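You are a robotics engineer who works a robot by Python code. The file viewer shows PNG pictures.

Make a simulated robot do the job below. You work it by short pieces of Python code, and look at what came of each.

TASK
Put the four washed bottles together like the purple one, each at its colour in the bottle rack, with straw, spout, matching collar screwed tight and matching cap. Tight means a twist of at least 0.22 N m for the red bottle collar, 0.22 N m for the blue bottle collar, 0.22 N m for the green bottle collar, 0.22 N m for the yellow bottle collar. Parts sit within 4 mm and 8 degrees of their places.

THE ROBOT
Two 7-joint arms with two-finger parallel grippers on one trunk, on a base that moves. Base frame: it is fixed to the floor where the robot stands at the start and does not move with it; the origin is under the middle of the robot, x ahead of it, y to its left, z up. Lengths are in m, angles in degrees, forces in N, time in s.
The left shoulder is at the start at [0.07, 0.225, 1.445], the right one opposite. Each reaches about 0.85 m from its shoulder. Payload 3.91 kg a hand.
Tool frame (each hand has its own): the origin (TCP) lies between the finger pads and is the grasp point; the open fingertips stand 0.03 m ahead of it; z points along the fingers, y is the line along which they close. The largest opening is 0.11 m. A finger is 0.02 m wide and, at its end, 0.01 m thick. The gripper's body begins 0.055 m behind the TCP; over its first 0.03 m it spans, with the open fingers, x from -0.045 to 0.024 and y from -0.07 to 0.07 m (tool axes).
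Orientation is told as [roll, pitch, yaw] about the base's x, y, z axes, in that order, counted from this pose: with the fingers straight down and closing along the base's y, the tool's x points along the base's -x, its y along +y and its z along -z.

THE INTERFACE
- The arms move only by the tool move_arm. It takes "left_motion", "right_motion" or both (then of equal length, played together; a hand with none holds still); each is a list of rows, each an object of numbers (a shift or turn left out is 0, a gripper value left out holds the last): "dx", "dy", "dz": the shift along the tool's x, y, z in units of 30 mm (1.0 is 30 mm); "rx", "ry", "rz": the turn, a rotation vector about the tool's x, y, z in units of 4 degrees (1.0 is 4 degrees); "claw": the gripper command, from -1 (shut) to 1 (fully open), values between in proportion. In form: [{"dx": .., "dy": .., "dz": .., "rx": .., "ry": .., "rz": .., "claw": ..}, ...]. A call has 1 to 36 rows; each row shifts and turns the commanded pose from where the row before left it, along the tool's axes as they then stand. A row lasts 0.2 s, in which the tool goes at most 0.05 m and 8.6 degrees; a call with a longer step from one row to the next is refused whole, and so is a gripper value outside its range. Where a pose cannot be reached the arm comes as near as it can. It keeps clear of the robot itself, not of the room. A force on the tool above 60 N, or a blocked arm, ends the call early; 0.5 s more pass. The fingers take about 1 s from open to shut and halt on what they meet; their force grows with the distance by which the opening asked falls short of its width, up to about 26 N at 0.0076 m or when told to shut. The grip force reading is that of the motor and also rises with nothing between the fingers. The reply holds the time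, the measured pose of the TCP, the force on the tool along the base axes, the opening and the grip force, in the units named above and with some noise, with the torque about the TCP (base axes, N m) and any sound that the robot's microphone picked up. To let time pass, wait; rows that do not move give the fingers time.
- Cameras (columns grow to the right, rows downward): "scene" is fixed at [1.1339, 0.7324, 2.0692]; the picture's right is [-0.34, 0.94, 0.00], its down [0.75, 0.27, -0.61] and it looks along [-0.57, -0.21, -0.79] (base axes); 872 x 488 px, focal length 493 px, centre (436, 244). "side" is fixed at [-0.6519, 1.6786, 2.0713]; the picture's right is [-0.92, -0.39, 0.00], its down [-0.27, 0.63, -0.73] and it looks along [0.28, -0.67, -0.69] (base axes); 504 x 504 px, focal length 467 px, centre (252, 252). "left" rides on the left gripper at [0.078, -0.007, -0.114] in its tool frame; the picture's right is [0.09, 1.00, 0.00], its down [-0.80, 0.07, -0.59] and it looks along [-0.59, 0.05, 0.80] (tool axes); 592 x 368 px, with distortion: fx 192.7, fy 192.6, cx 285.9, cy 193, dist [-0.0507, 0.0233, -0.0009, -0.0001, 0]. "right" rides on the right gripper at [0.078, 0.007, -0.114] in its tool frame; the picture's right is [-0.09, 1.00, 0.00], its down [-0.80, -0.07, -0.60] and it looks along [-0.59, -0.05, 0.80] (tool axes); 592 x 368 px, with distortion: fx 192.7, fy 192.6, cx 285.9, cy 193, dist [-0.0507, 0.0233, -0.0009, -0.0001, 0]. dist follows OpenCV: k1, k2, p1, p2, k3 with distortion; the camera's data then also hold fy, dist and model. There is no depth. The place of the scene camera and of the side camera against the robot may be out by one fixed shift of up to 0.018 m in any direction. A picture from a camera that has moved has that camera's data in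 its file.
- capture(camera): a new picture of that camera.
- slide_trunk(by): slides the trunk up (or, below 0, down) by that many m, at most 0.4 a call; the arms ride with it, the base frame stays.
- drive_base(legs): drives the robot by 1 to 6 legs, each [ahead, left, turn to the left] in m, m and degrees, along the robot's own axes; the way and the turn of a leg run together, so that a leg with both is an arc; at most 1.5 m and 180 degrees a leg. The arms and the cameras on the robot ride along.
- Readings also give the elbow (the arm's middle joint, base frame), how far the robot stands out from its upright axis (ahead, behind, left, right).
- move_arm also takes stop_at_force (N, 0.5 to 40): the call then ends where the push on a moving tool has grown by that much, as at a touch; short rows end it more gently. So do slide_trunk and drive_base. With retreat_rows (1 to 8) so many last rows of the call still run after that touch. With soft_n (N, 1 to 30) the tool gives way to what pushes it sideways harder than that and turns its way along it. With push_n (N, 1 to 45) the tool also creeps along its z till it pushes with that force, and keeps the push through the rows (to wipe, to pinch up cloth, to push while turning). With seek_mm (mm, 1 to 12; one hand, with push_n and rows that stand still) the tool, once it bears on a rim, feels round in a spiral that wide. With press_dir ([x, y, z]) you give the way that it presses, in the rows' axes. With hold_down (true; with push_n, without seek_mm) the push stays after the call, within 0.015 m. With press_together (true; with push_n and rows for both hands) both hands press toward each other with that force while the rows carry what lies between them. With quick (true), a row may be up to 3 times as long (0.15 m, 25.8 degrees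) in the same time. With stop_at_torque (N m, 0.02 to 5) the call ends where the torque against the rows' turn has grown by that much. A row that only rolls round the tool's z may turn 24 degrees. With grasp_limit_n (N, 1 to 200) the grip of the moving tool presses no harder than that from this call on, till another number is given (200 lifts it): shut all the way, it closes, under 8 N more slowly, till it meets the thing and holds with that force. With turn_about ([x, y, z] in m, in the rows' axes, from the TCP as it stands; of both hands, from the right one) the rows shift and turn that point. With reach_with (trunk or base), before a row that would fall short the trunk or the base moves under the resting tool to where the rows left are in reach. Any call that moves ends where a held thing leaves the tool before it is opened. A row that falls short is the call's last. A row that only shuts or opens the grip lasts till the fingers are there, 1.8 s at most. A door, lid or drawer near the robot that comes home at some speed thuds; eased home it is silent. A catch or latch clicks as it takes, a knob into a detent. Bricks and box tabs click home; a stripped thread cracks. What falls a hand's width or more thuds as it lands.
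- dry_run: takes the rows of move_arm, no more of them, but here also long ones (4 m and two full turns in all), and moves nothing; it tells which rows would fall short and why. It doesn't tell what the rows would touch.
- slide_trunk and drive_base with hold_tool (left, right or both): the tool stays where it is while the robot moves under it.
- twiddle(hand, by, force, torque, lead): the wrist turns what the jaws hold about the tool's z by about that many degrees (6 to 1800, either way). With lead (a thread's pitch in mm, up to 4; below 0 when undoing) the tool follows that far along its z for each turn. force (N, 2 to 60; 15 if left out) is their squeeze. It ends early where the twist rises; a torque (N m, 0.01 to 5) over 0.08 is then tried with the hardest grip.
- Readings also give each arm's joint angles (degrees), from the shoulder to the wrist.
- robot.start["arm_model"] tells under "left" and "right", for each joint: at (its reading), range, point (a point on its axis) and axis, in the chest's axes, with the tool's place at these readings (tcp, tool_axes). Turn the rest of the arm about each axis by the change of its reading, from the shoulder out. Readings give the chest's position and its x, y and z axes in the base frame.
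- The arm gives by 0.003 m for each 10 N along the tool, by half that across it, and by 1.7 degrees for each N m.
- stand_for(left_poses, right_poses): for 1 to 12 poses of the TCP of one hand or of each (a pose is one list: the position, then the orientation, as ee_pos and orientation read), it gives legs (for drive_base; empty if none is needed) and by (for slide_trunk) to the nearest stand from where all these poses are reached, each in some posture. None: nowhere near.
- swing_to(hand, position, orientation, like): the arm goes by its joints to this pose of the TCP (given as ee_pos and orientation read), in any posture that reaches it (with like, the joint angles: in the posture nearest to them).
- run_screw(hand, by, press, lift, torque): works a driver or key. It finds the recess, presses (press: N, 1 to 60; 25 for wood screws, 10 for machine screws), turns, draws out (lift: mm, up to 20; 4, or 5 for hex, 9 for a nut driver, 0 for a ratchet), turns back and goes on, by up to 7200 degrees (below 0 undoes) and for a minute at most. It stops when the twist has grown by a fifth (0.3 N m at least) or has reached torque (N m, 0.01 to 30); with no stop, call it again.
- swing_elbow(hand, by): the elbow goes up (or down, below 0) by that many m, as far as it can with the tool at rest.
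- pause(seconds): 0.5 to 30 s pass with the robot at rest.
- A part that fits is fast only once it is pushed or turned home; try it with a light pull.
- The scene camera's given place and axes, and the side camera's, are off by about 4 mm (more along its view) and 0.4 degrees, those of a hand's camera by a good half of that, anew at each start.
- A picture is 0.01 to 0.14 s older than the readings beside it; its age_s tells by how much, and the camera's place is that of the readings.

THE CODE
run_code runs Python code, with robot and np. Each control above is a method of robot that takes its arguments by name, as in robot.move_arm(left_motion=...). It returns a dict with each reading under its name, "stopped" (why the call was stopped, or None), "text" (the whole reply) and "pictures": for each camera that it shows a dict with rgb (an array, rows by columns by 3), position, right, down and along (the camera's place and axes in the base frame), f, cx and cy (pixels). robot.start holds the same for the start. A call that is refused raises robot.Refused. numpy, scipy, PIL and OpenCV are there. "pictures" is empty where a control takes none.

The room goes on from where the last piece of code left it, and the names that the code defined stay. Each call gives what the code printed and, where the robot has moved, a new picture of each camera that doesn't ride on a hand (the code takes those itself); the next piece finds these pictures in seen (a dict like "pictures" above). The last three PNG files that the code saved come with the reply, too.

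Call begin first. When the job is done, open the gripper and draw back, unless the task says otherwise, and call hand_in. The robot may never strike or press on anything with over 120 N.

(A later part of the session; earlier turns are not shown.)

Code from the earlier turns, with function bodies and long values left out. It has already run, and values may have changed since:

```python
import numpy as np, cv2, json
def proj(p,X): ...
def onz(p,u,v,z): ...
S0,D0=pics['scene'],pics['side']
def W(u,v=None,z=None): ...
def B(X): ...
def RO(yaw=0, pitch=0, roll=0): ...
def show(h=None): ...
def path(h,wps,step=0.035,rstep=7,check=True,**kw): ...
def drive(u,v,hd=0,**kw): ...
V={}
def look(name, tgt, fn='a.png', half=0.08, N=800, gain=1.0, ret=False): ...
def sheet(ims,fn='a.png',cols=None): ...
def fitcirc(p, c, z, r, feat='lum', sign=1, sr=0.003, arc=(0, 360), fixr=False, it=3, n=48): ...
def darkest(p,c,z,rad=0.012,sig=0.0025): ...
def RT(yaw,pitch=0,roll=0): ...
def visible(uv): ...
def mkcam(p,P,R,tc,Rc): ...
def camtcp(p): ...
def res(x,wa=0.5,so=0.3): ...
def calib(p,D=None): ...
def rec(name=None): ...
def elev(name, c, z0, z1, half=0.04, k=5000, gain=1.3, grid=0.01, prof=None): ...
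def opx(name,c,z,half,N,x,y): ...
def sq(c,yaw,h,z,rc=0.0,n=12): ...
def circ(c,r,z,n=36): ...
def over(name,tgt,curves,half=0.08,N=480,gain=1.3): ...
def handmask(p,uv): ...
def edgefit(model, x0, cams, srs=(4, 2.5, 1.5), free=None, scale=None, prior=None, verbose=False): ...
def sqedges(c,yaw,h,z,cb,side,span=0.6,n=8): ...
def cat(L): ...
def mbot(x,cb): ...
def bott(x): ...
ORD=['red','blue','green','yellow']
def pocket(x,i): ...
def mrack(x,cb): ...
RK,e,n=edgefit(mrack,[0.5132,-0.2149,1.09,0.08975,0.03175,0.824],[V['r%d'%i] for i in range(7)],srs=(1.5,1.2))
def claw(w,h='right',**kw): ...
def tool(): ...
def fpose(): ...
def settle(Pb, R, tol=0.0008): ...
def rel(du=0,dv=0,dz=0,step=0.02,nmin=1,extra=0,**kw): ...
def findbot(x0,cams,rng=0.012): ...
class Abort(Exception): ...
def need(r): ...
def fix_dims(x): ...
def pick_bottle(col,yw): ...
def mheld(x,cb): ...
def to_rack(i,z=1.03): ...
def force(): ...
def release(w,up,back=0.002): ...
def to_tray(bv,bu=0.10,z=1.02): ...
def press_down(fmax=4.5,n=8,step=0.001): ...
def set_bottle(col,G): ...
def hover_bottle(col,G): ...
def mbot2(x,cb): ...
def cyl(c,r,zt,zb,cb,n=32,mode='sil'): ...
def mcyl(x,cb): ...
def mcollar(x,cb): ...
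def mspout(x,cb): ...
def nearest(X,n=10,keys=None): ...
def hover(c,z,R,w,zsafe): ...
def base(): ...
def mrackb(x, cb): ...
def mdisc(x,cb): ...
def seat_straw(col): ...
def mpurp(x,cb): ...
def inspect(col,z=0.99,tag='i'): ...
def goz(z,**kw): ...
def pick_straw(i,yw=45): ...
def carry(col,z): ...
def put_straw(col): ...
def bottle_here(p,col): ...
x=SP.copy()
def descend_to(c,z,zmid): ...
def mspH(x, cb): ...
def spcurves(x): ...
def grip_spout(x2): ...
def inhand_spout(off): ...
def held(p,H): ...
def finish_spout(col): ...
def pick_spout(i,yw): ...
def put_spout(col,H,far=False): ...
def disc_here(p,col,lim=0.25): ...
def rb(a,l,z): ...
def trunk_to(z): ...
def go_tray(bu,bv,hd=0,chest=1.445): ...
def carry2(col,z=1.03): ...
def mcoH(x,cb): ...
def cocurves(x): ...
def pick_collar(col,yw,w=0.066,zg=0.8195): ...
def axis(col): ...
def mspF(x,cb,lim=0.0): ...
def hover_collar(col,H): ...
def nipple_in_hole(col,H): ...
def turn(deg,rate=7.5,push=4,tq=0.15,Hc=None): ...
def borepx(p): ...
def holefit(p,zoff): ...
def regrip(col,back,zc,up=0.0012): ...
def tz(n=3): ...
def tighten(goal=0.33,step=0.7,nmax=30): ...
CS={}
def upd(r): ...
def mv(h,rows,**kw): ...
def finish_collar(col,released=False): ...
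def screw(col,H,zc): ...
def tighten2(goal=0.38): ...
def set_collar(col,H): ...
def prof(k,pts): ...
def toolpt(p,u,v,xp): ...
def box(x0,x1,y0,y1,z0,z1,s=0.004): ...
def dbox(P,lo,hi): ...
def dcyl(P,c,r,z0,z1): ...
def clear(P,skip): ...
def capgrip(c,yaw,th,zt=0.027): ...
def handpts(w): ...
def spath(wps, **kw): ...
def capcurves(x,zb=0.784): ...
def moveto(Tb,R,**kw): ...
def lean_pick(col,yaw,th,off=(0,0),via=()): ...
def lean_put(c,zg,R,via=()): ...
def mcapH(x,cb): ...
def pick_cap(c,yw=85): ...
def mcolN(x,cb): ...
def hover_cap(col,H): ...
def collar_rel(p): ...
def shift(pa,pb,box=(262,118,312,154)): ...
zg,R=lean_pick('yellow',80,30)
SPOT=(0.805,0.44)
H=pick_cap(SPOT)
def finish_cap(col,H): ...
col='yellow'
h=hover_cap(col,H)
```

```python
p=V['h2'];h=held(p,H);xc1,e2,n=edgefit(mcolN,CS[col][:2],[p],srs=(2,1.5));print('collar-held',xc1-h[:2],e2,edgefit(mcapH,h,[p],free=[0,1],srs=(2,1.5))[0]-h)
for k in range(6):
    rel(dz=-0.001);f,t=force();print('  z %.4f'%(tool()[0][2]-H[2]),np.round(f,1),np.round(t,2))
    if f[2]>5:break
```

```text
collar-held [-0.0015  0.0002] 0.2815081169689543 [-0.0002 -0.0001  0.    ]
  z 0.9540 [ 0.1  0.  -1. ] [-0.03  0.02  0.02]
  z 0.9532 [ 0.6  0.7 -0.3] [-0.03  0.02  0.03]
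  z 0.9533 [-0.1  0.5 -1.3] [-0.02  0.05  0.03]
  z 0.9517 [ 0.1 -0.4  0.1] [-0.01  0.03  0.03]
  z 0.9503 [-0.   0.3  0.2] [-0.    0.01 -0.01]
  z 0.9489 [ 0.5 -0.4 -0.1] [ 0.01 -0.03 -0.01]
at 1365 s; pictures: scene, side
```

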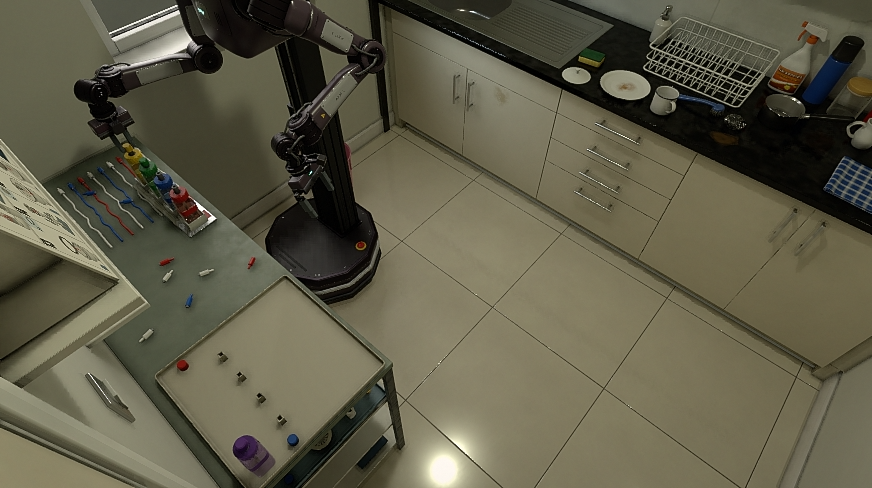

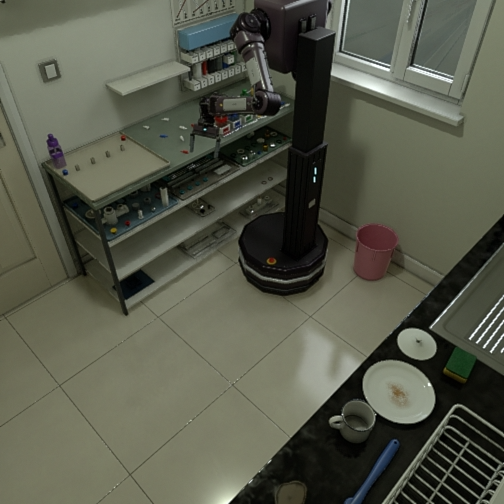

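```python
r=rel(dz=-0.011,step=0.0008,stop_at_force=4);h=held(rec(),H);print(h)
if h[2]<0.9435:finish_cap(col,H)
```

```text
NOTE heard snap
STOP: stopped in row 13 (right hand): the force on the tool changed by as much as
[ 0.5198 -0.4857  0.9408]
  z 0.9777 [-0.5  2.1  2.2];  z 0.9776 [-0.5  1.1  3. ];  z 0.9775 [-0.5  1.2  6.2];  z 0.9776 [-1.8 -0.2 11. ];  z 0.9776 [-2.7 -0.4 10.3];  z 0.9775 [-0.9  0.9 11.2];
lifted 0.004485524937354657 [-0.3158 -0.0169 -0.5   ] collar shift px (array([-0.0559, -0.035 ], dtype=float32), 0.9966170541412107)
STOP: stopped in row 8 (right hand): the force on the tool changed by as much as 
set down [ 0.5198 -0.4851  0.9418]
pressed [ 0.5205 -0.4832  0.9794] [-1.2095 -0.4765  3.9   ] [-0.0479  0.0671 -0.02  ]
CAP [ 0.5193 -0.4883  0.964   0.5189 -0.4857  0.9112] 0.29
at 1393 s; pictures: scene, side, c.png
```

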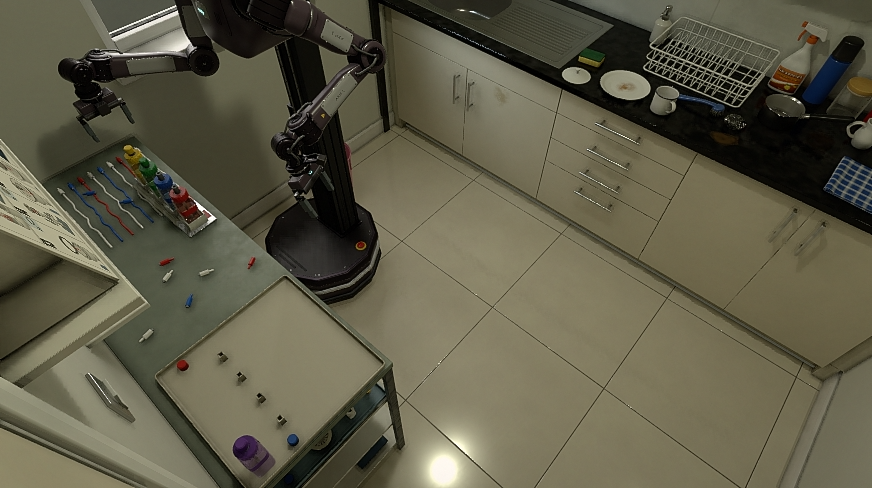

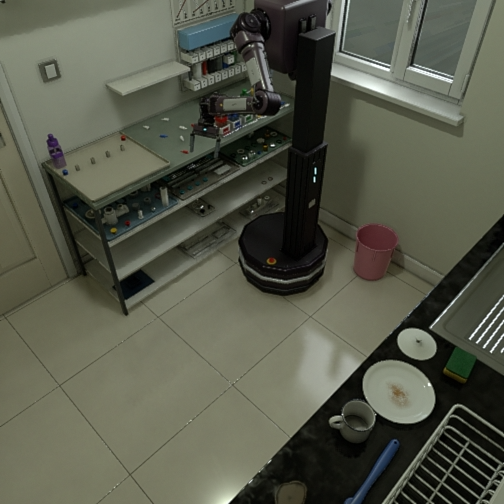

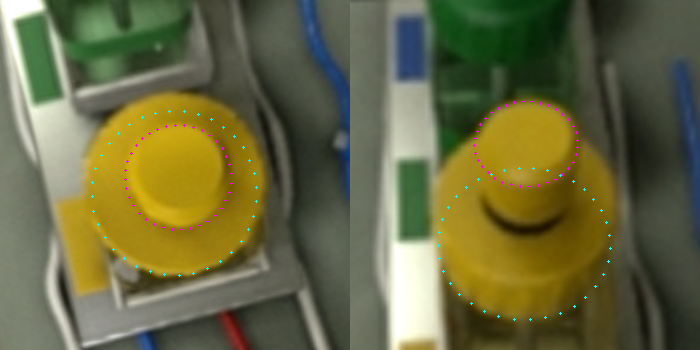

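```python
go_tray(0.135,0.49,45,1.36)
spath([(W(0.70,0.42,0.93),RO(90)),(W(0.79,0.38,0.885),RO(60)),(W(0.815,0.37,0.875),RO(0))])
spath([(W(0.82,0.35,0.875),RO(-85,-22))]);show('right')
zg,R=lean_pick('red',-85,22);show('right')
```

```text
off target by 0.0039 0.4
right B [0.5941 0.6272 0.9507] ori [  0.    0.2 135.8] F [-0.1, -0.4, 0.3] T [0.02, 0.02, -0.04] w 0.1101 gf 0.0 q [-1.5, -10.4, 13.0, 108.8, -34.5, -107.7, -71.3]
  t 1403.8 base [0.1409 0.4871] 45.0 chest z 1.361 stopped None
right B [0.8219 0.3499 0.8741] ori [ -0.  -22.4 -85.3] F [-0.2, 0.9, 0.3] T [0.01, 0.0, -0.01] w 0.1101 gf 0.1 q [18.7, 21.0, 14.3, 56.2, 68.9, -82.8, 40.0]
  t 1411.6 base [0.1409 0.4871] 45.0 chest z 1.3615 stopped None
check [ 0.0011 -0.0013] 0.28 32
at [-0.0006 -0.0003 -0.0003]
w 0.0239 [0.3, -0.3, 0.0]
right B [0.818  0.2272 0.8619] ori [ -0.  -21.9 -85.2] F [-0.5, 0.3, -0.4] T [0.01, 0.04, -0.01] w 0.0239 gf 26.1 q [12.7, 21.6, 36.3, 58.2, 56.2, -74.5, 34.4]
  t 1421.2 base [0.1409 0.4871] 45.0 chest z 1.3615 stopped None
at 1421 s; pictures: scene, side, b.png
```

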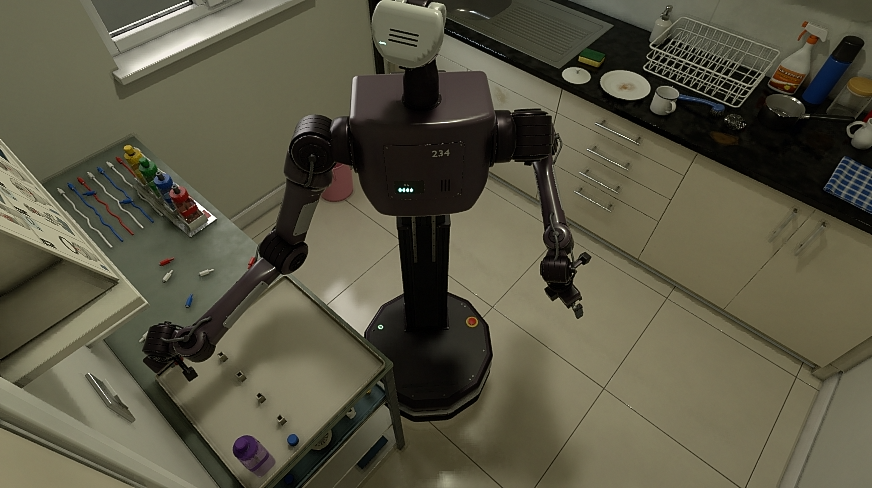

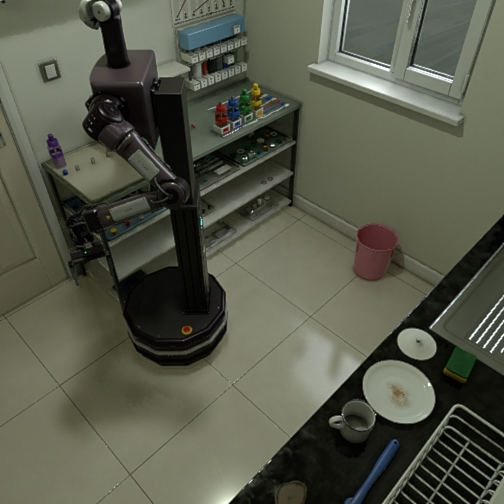

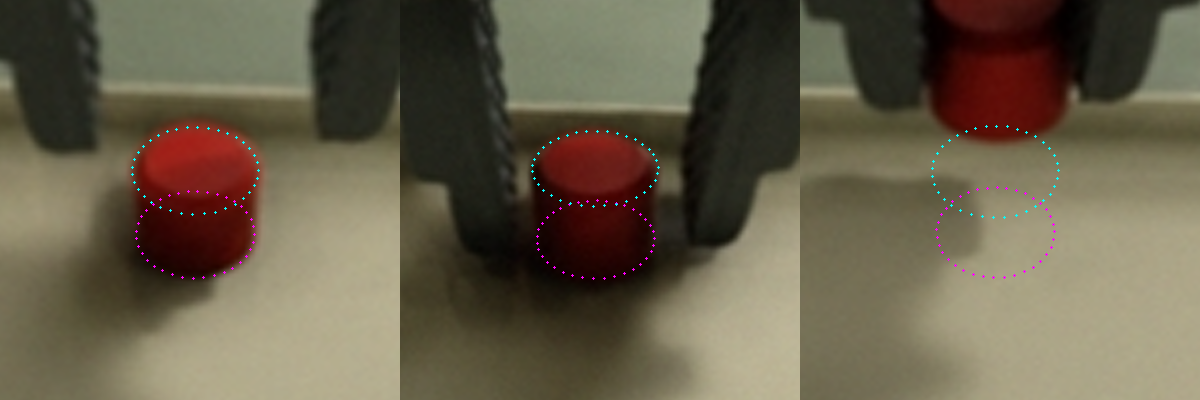

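```python
SPOT=(0.815,0.35)
lean_put(SPOT,zg,R)
spath([(W(0.815,0.36,0.875),RO(0))])
H=pick_cap(SPOT,70);print(H);show('right')
```

```text
STOP: stopped in row 9 (right hand): the force on the tool changed by as much as 
down at [ 0.0008 -0.0004  0.0001]
check [0.0014 0.002 ] 0.1 32
at [0.8159 0.3519 0.8191]
w 0.0237 [0.4, -0.1, 0.0]
[ 0.195  -0.3552 35.0619] 0.15 34
[-0.2168  0.1542 35.0632] 0.25 30
[-0.3075  0.171  35.0636] 0.2 34
[-0.0003  0.0003  0.0351]
right B [0.8168 0.353  0.8709] ori [ 0.  -0.3 69.7] F [0.3, -0.2, 0.3] T [-0.04, 0.01, -0.05] w 0.0237 gf 26.1 q [11.6, 13.9, 49.6, 71.7, -16.9, -89.6, -58.7]
  t 1440.5 base [0.1409 0.4871] 45.0 chest z 1.3614 stopped None
at 1441 s; pictures: scene, side, b.png
```

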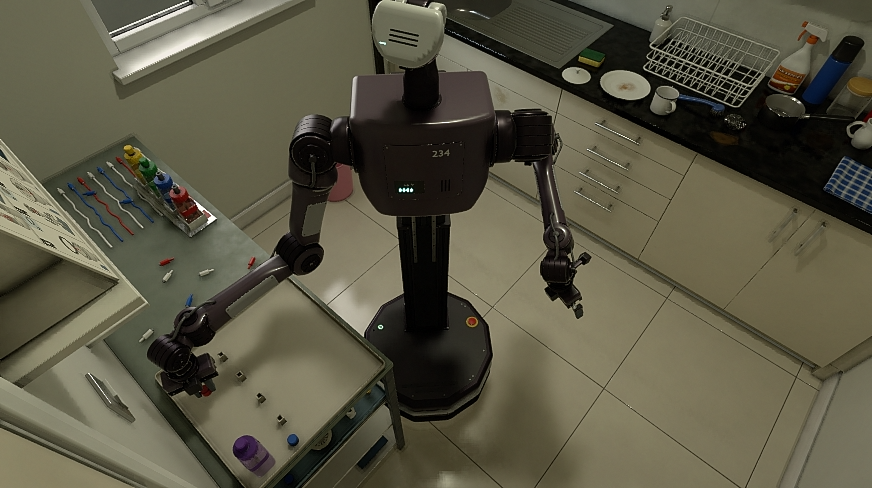

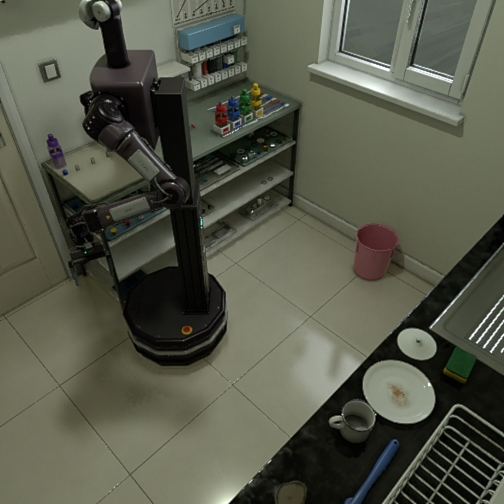

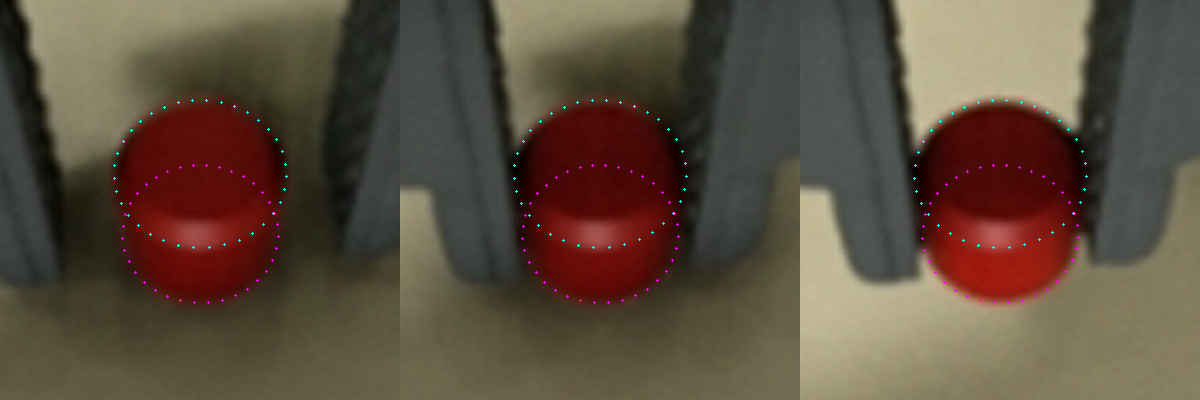

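```python
path('right',[(W(0.80,0.36,0.90),RO(80)),(W(0.68,0.41,0.93),RO(90))])
col='red';h=hover_cap(col,H)
if h[2]<0.9435:finish_cap(col,H)
```

```text
bore [0.0007 0.0006] 0.0041 0.01 collar-bore [-0.0002 -0.0005] 0.31 capfit-held [0.0002 0.0002 0.    ] 0.12
corr [ 0.0009 -0.0005] 0.51 [ 0.5116 -0.2146  0.9632]
NOTE heard snap
STOP: stopped in row 30 (right hand): the force on the tool changed by as much as
touch [ 0.5141 -0.2143  0.9419] [-0.9  0.5  2.8]
  z 0.9772 [0.  0.  4.5];  z 0.9773 [-2.1 -0.1  5.4];  z 0.9773 [-2.5 -0.1  7.9];  z 0.9772 [-1.9 -0.2 10.5];  z 0.9771 [-1.8  0.8  8.8];  z 0.9770 [-1.9  0.8 13.5];
lifted 0.005009284961957183 [-0.2566  0.6513 -1.2   ] collar shift px (array([-0.1126, -0.2205], dtype=float32), 0.9738559448603292)
STOP: stopped in row 8 (right hand): the force on the tool changed by as much as 
set down [ 0.5131 -0.2155  0.9405]
pressed [ 0.5141 -0.2146  0.9757] [-1.2039  0.6006  4.3   ] [-0.0223  0.002   0.02  ]
off target by 0.0038 0.3
CAP [ 0.5127 -0.215   0.9597  0.5124 -0.2156  0.9101] 0.18
at 1488 s; pictures: scene, side, a.png, c.png
```

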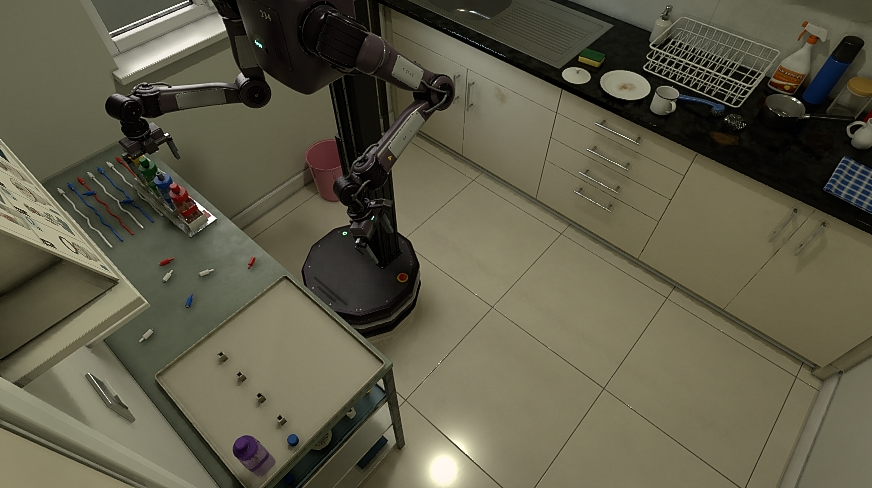

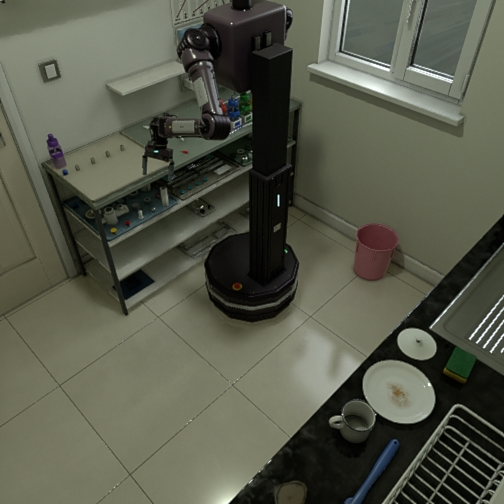

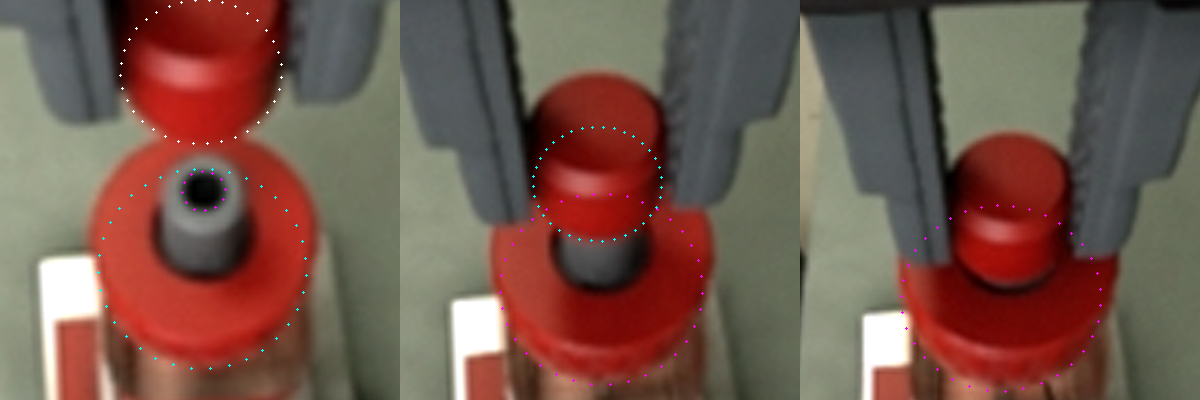

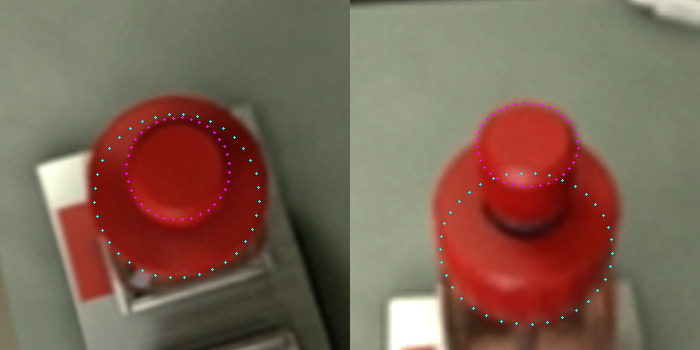

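```python
go_tray(0.135,0.72,25)
claw(0.033)
spath([(W(0.63,0.62,0.93),RO(90)),(W(0.66,0.59,0.89),RO(60)),(W(0.69,0.59,0.885),RO(0,-20))]);show('right')
zg,R=lean_pick('blue',0,20,off=(0,-0.0008));show('right')
```

```text
off target by 0.0045 0.4
right B [0.6178 0.6985 1.0283] ori [  0.3   0.  116.3] F [0.0, 0.0, -0.5] T [0.01, 0.02, -0.02] w 0.11 gf 0.1 q [-1.2, -10.2, 13.3, 107.6, -35.0, -107.1, -71.0]
  t 1496.6 base [0.1387 0.7237] 25.2 chest z 1.444 stopped None
right B [0.6906 0.5902 0.8847] ori [  0.1 -19.9  -0.1] F [-0.3, 0.4, -0.4] T [-0.01, 0.03, -0.03] w 0.0326 gf 0.1 q [-3.8, -10.1, 23.4, 87.6, 14.6, -59.0, -14.2]
  t 1502.1 base [0.1386 0.7237] 25.2 chest z 1.4446 stopped None
check [-0.0013 -0.0004] 0.19 32
at [ 0.0009  0.     -0.0002]
w 0.0235 [0.5, -0.2, 0.6]
right B [0.7342 0.595  0.8653] ori [  0.3 -20.1  -0. ] F [0.0, 0.1, 0.4] T [-0.05, -0.02, -0.02] w 0.0235 gf 25.9 q [4.7, -6.2, 24.4, 75.0, 13.0, -55.8, -12.3]
  t 1510.5 base [0.1386 0.7237] 25.2 chest z 1.4451 stopped None
at 1511 s; pictures: scene, side, b.png
```

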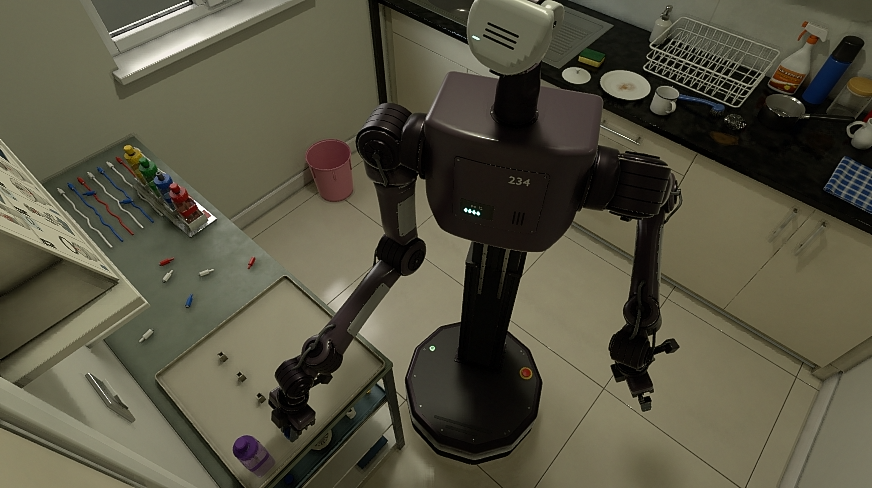

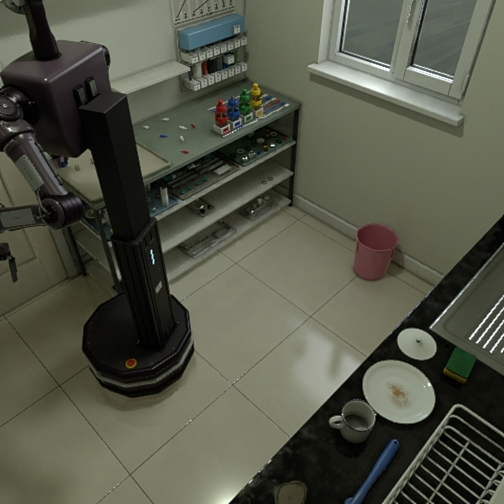

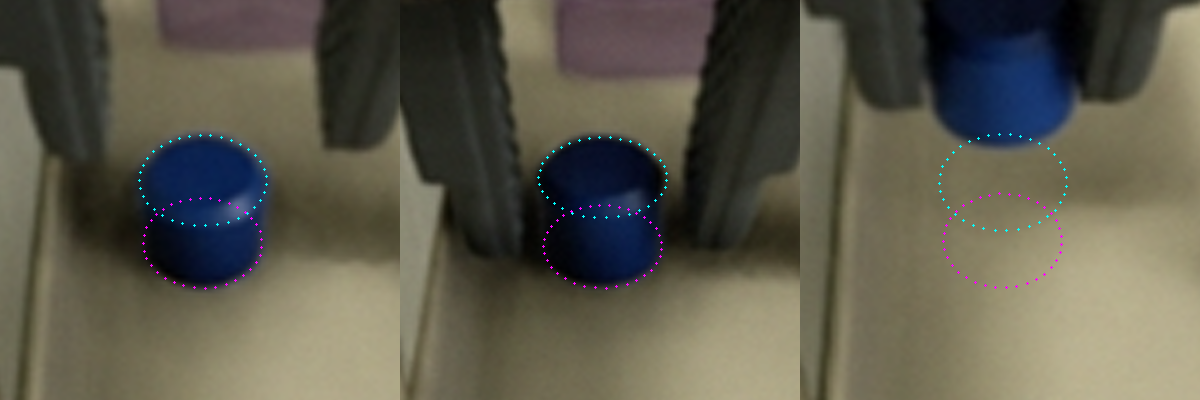

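```python
SPOT=(0.695,0.578)
lean_put(SPOT,zg,R)
H=pick_cap(SPOT,70);print(H);show('right')
```

```text
STOP: stopped in row 9 (right hand): the force on the tool changed by as much as 
down at [ 0.0007 -0.0007  0.0016]
check [0.0007 0.0006] 0.1 32
at [0.6939 0.5797 0.8197]
w 0.0239 [0.5, 0.9, -0.8]
[ 1.0596 -0.4928 35.5422] 0.09 33
[ 1.0322  0.1959 35.5429] 0.16 33
[ 0.9306  0.142  35.5428] 0.13 34
[0.001  0.0003 0.0355]
right B [0.694  0.5794 0.8692] ori [ 0.   0.1 70.2] F [-0.3, 0.3, 0.4] T [0.02, -0.02, -0.04] w 0.0239 gf 26.1 q [4.7, 7.7, 19.7, 71.9, -26.6, -77.5, -39.3]
  t 1526.2 base [0.1386 0.7237] 25.2 chest z 1.4447 stopped None
at 1526 s; pictures: scene, side, b.png
```

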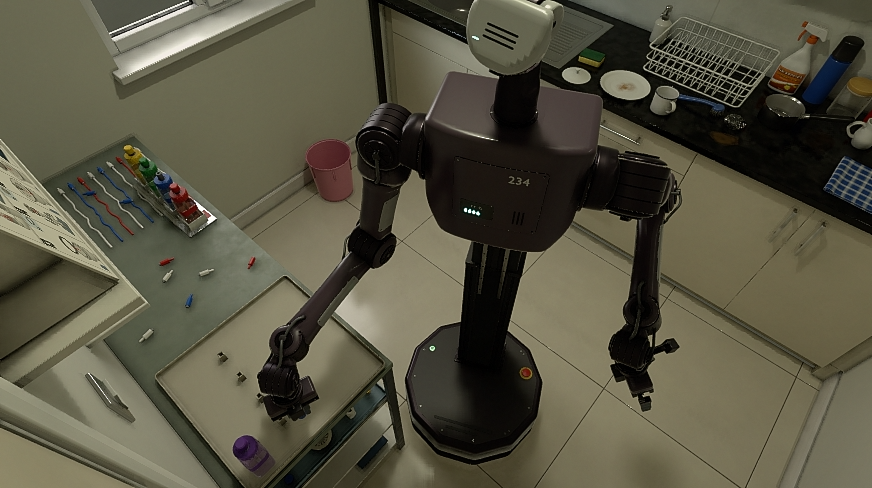

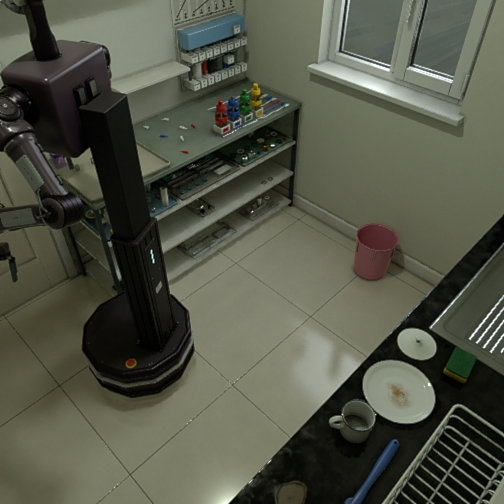

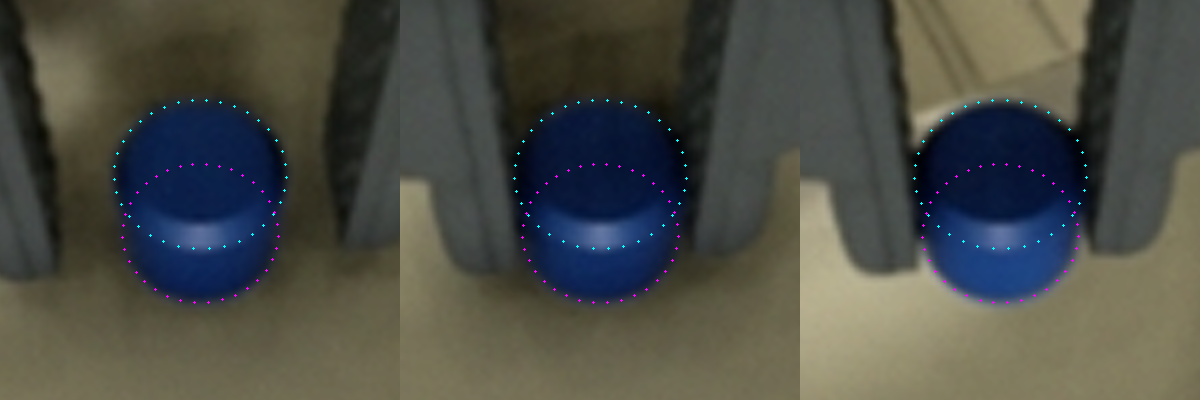

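```python
col='blue';h=hover_cap(col,H)
if h[2]<0.9435:finish_cap(col,H)
```

```text
off target by 0.0039 0.4
bore [0.0008 0.002 ] 0.0041 0.08 collar-bore [-0.0006 -0.0002] 0.44 capfit-held [0.0004 0.0003 0.    ] 0.27
corr [0.0008 0.0001] 0.63 [ 0.5131 -0.305   0.9646]
STOP: stopped in row 13 (right hand): the force on the tool changed by as much as
touch [ 0.5153 -0.3049  0.9551] [-0.5  0.1 -0.1]
at 1545 s; pictures: scene, side, a.png
```

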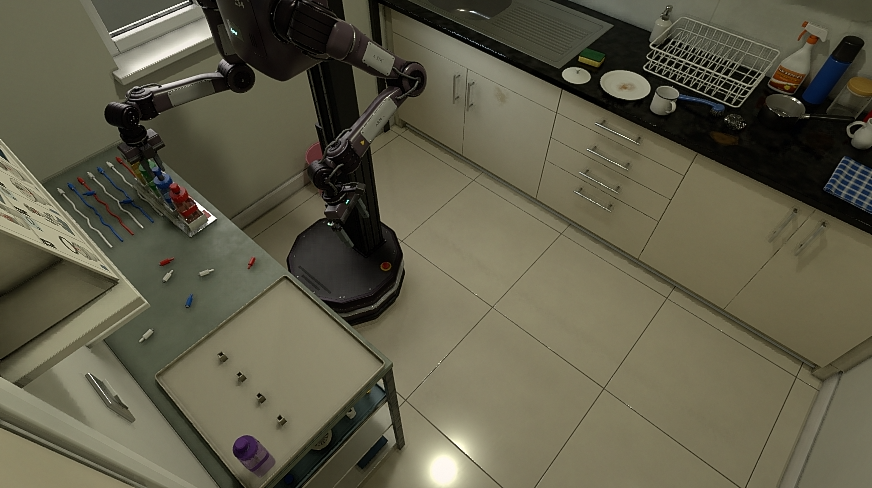

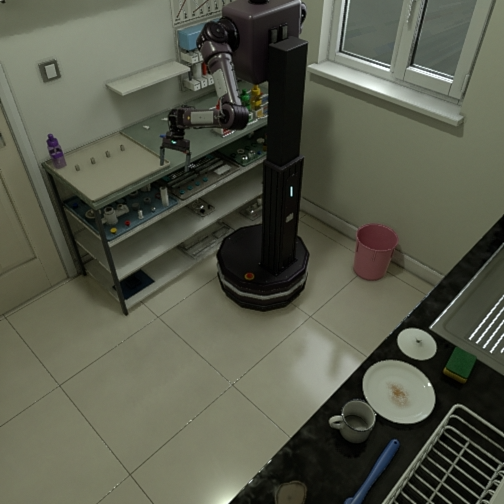

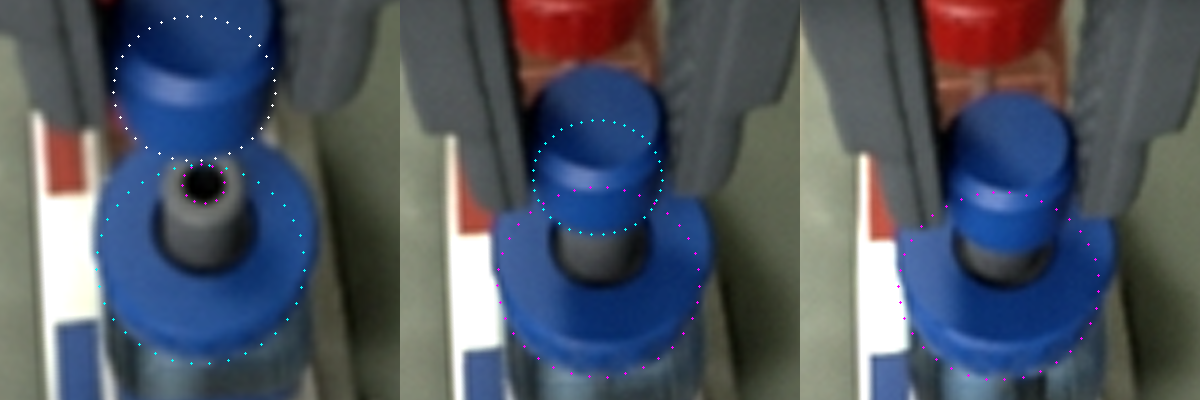

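```python
ok=True
for k in range(6):
    rel(dz=-0.001);f,t=force();print('  z %.4f'%(tool()[0][2]-H[2]),np.round(f,1))
    if f[2]>5:ok=False;break
if ok:
    r=rel(dz=-0.011,step=0.0008,stop_at_force=4);h=held(rec(),H);print(h)
    if h[2]<0.9435:finish_cap(col,H)
```

```text
z 0.9538 [ 0.1 -0.4  0.1]
  z 0.9527 [-0.6  0.9  1.2]
  z 0.9512 [ 0.2  0.3 -0.8]
  z 0.9520 [ 0.2  0.2 -0.6]
  z 0.9494 [-0.7 -0.4 -0.2]
  z 0.9485 [-0.4  0.6  0. ]
NOTE heard snap
STOP: stopped in row 13 (right hand): the force on the tool changed by as much as
[ 0.5143 -0.3045  0.9411]
  z 0.9774 [-1.1  0.7  1.8];  z 0.9774 [-1.2 -0.   3.5];  z 0.9773 [0.4 0.1 6.5];  z 0.9773 [-1.6  0.5  8.3];  z 0.9773 [-2.7  0.4  9. ];  z 0.9773 [-2.9 -0.4 11.4];
lifted 0.0036302274795378953 [ 0.3919  0.3693 -0.6   ] collar shift px (array([-0.1649, -0.2123], dtype=float32), 0.9873503912987225)
STOP: stopped in row 8 (right hand): the force on the tool changed by as much as 
set down [ 0.5154 -0.3042  0.9403]
pressed [ 0.5155 -0.3032  0.9753] [-0.7415  0.2453  3.7   ] [-0.0186 -0.0073  0.    ]
CAP [ 0.514  -0.3057  0.9622  0.5138 -0.3057  0.9122] 0.25
at 1578 s; pictures: scene, side, c.png
```

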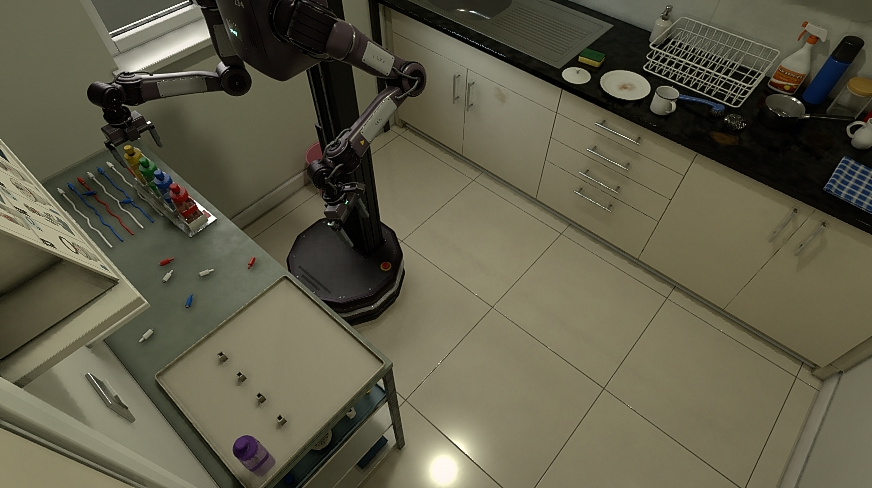

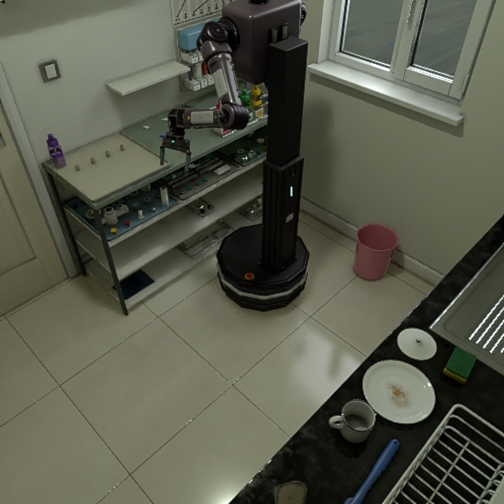

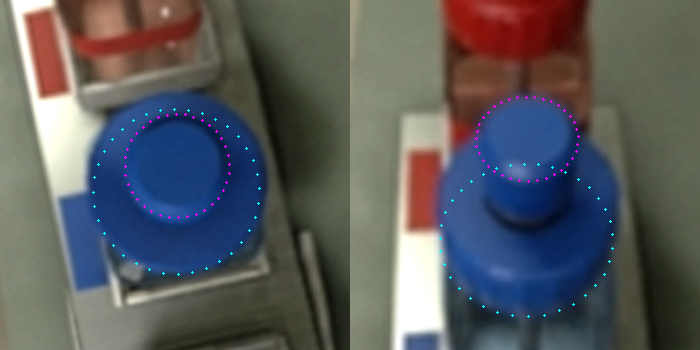

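```python
P,o=tool();path('right',[(W(P[0],P[1],1.05),None)])
need(drive(-0.12,-0.12));P,o=tool();print(P)
path('right',[(W(0.34,-0.35,0.92),RO(90)),(W(0.35,-0.35,0.91),RO(30,-10)),(W(0.39,-0.35,0.93),RO(0,-45))]);show('right')
fin=[]
for v in (-0.26,-0.35,-0.44):
    path('right',[(W(0.41,v,0.94),RO(0,-50))]);rec('f%d'%len(fin));fin.append('f%d'%len(fin))
look('f1',(0.515,-0.35,0.87),'a.png',half=0.19,N=1100,gain=1.25)
sheet([elev(k,pocket(RK,i),0.80,0.98,half=0.035,k=5000) for i,k in enumerate(('f0','f0','f2','f2'))],'b.png')
def mall(x,cb):
    return cat([cyl(x[:2],0.0123,x[2],0,cb,32,'far'),cyl(x[3:5],0.0248,x[5]+0.023,x[5],cb,48)])
for i,col in enumerate(ORD):
    c=pocket(RK,i)
    xb,e,n=edgefit(lambda x,cb:mbot2([x[0],x[1],x[2],0,0,0.8526+x[3],0.874+x[3],0.0269],cb),[*c,1.2,0],[V[k] for k in fin],srs=(2,1.5))
    x,e2,n=edgefit(mall,[*c,0.96,*c,0.9105],[V[k] for k in fin],srs=(2.5,1.5))
    print(col,'bottle off pocket',np.round((xb[:2]-c)*1000,1),'turn',round(xb[2]-1.2,1),'dz',round(xb[3]*1000,1),'| collar',np.round((x[3:5]-c)*1000,1),round(x[5],4),'| cap',np.round((x[:2]-c)*1000,1),round(x[2],4),round(e,2),round(e2,2))
x,e2,n=edgefit(mall,[0.83,0.578,0.955,0.83,0.578,0.904],[V[k] for k in ('s2','u0','u1','u2','u4','cb90','c-90','d3','d11','d10')],srs=(2.5,1.5));print('purple (+6 mm for the rack floor)',round(x[5]+0.006,4),round(x[2]+0.006,4))
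```

```text
[ 0.3371 -0.3959  1.0476]
Traceback (most recent call last):
  File "code118", line 4, in <module>
    path('right',[(W(0.34,-0.35,0.92),RO(90)),(W(0.35,-0.35,0.91),RO(30,-10)),(W(0.39,-0.35,0.93),RO(0,-45))]);show('right')
    ~~~~^^^^^^^^^^^^^^^^^^^^^^^^^^^^^^^^^^^^^^^^^^^^^^^^^^^^^^^^^^^^^^^^^^^^^^^^^^^^^^^^^^^^^^^^^^^^^^^^^^^^^^
  File "code10", line 9, in path
    if 'every row' not in t: raise Exception(t)
                             ^^^^^^^^^^^^^^^^^^
Exception: right hand would fall short: row 16 (row 16: the arm would meet the robot's body; short by 0.006 m and 7.0 degrees; another posture of the arm reaches the last pose; with reach_with the robot looks for a place from which the rows are in reach)
at 1580 s; pictures: scene, side
```

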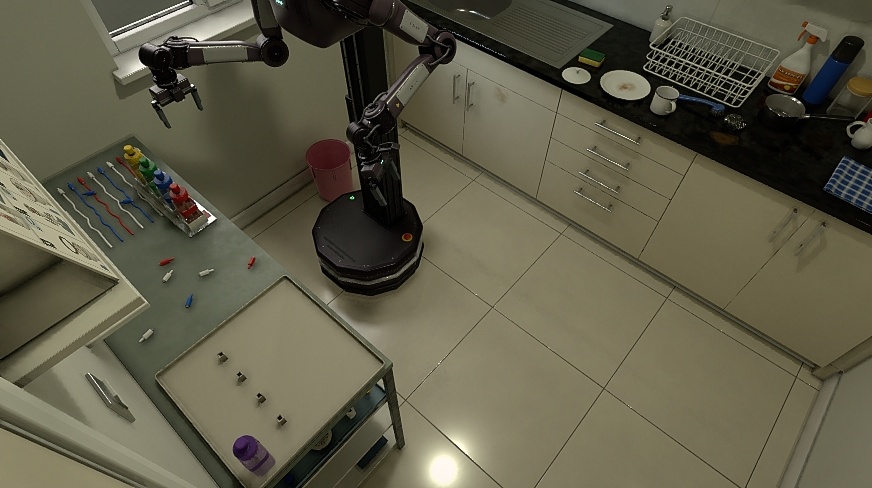

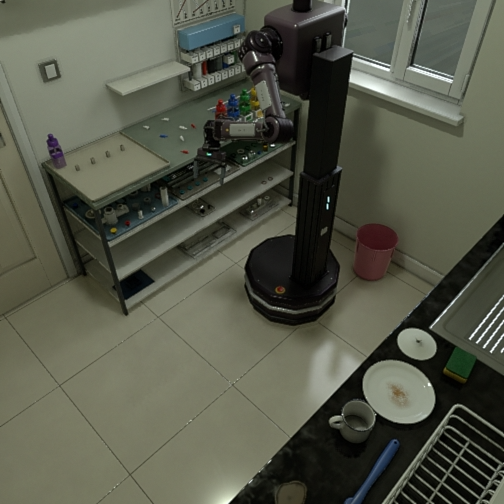

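```python
print('bin',B(onz(S0,336,190,0.0)),'base',base())
path('right',[(W(0.35,-0.28,0.92),RO(90))]);path('right',[(W(0.37,-0.27,0.91),RO(0))]);show('right')
path('right',[(W(0.40,-0.27,0.93),RO(0,-45))]);show('right')
fin=[]
for v in (-0.26,-0.35,-0.44):
    try:path('right',[(W(0.41,v,0.94),RO(0,-48))])
    except Exception as e:print(e);continue
    rec('f%d'%len(fin));fin.append('f%d'%len(fin))
look('f1',(0.515,-0.35,0.87),'a.png',half=0.19,N=1100,gain=1.25)
sheet([elev(k,pocket(RK,i),0.80,0.98,half=0.035,k=5000) for i,k in enumerate(('f0','f0',fin[-1],fin[-1]))],'b.png')
def mall(x,cb):
    return cat([cyl(x[:2],0.0123,x[2],0,cb,32,'far'),cyl(x[3:5],0.0248,x[5]+0.023,x[5],cb,48)])
for i,col in enumerate(ORD):
    c=pocket(RK,i)
    xb,e,n=edgefit(lambda x,cb:mbot2([x[0],x[1],x[2],0,0,0.8526+x[3],0.874+x[3],0.0269],cb),[*c,1.2,0],[V[k] for k in fin],srs=(2,1.5))
    x,e2,n=edgefit(mall,[*c,0.96,*c,0.9105],[V[k] for k in fin],srs=(2.5,1.5))
    print(col,'bottle off pocket',np.round((xb[:2]-c)*1000,1),'turn',round(xb[2]-1.2,1),'dz',round(xb[3]*1000,1),'| collar',np.round((x[3:5]-c)*1000,1),round(x[5],4),'| cap',np.round((x[:2]-c)*1000,1),round(x[2],4),round(e,2),round(e2,2))
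x,e2,n=edgefit(mall,[0.83,0.578,0.955,0.83,0.578,0.904],[V[k] for k in ('s2','u0','u1','u2','u4','cb90','c-90','d3','d11','d10')],srs=(2.5,1.5));print('purple (+6 mm for the rack floor)',round(x[5]+0.006,4),round(x[2]+0.006,4))
```

```text
bin [-0.3184 -0.6389  0.    ] base (array([-0.1189, -0.1223]), 0.10000000000000142)
right B [ 0.3711 -0.2722  0.91  ] ori [ 0.   0.3 -0.3] F [0.3, 0.2, -0.1] T [-0.02, 0.0, -0.02] w 0.1096 gf 0.1 q [9.4, -3.6, -11.6, 75.1, 16.9, -84.9, -4.7]
  t 1585.5 base [-0.1157 -0.1186] -0.1 chest z 1.4444 stopped None
right B [ 0.3993 -0.2702  0.9303] ori [  0.4 -45.3   0. ] F [-0.7, 0.3, -0.3] T [0.02, 0.03, 0.01] w 0.1096 gf 0.0 q [-10.0, -2.6, -12.1, 89.6, 13.3, -34.4, -2.8]
  t 1587.5 base [-0.1157 -0.1186] -0.1 chest z 1.4445 stopped None
red bottle off pocket [-1.4 -0.6] turn -2.5 dz -0.1 | collar [0.6 0.5] 0.9087 | cap [14.8  5. ] 0.9593 0.31 0.26
blue bottle off pocket [-0.3  0.5] turn -1.2 dz -0.4 | collar [-0.5 -0.4] 0.9091 | cap [-44.6   0.4] 0.9621 0.31 0.44
green bottle off pocket [-1.9  0.5] turn -2.0 dz -0.1 | collar [-1.1 -0.1] 0.9095 | cap [-4.7 15.3] 0.9597 0.39 0.33
yellow bottle off pocket [-0.   0.3] turn 1.3 dz -0.0 | collar [-1.6  1.1] 0.9092 | cap [        1.5 -19976753.9] 4764.5739 0.42 0.23
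purple (+6 mm for the rack floor) 0.91 0.9612
at 1591 s; pictures: scene, side, a.png, b.png
```

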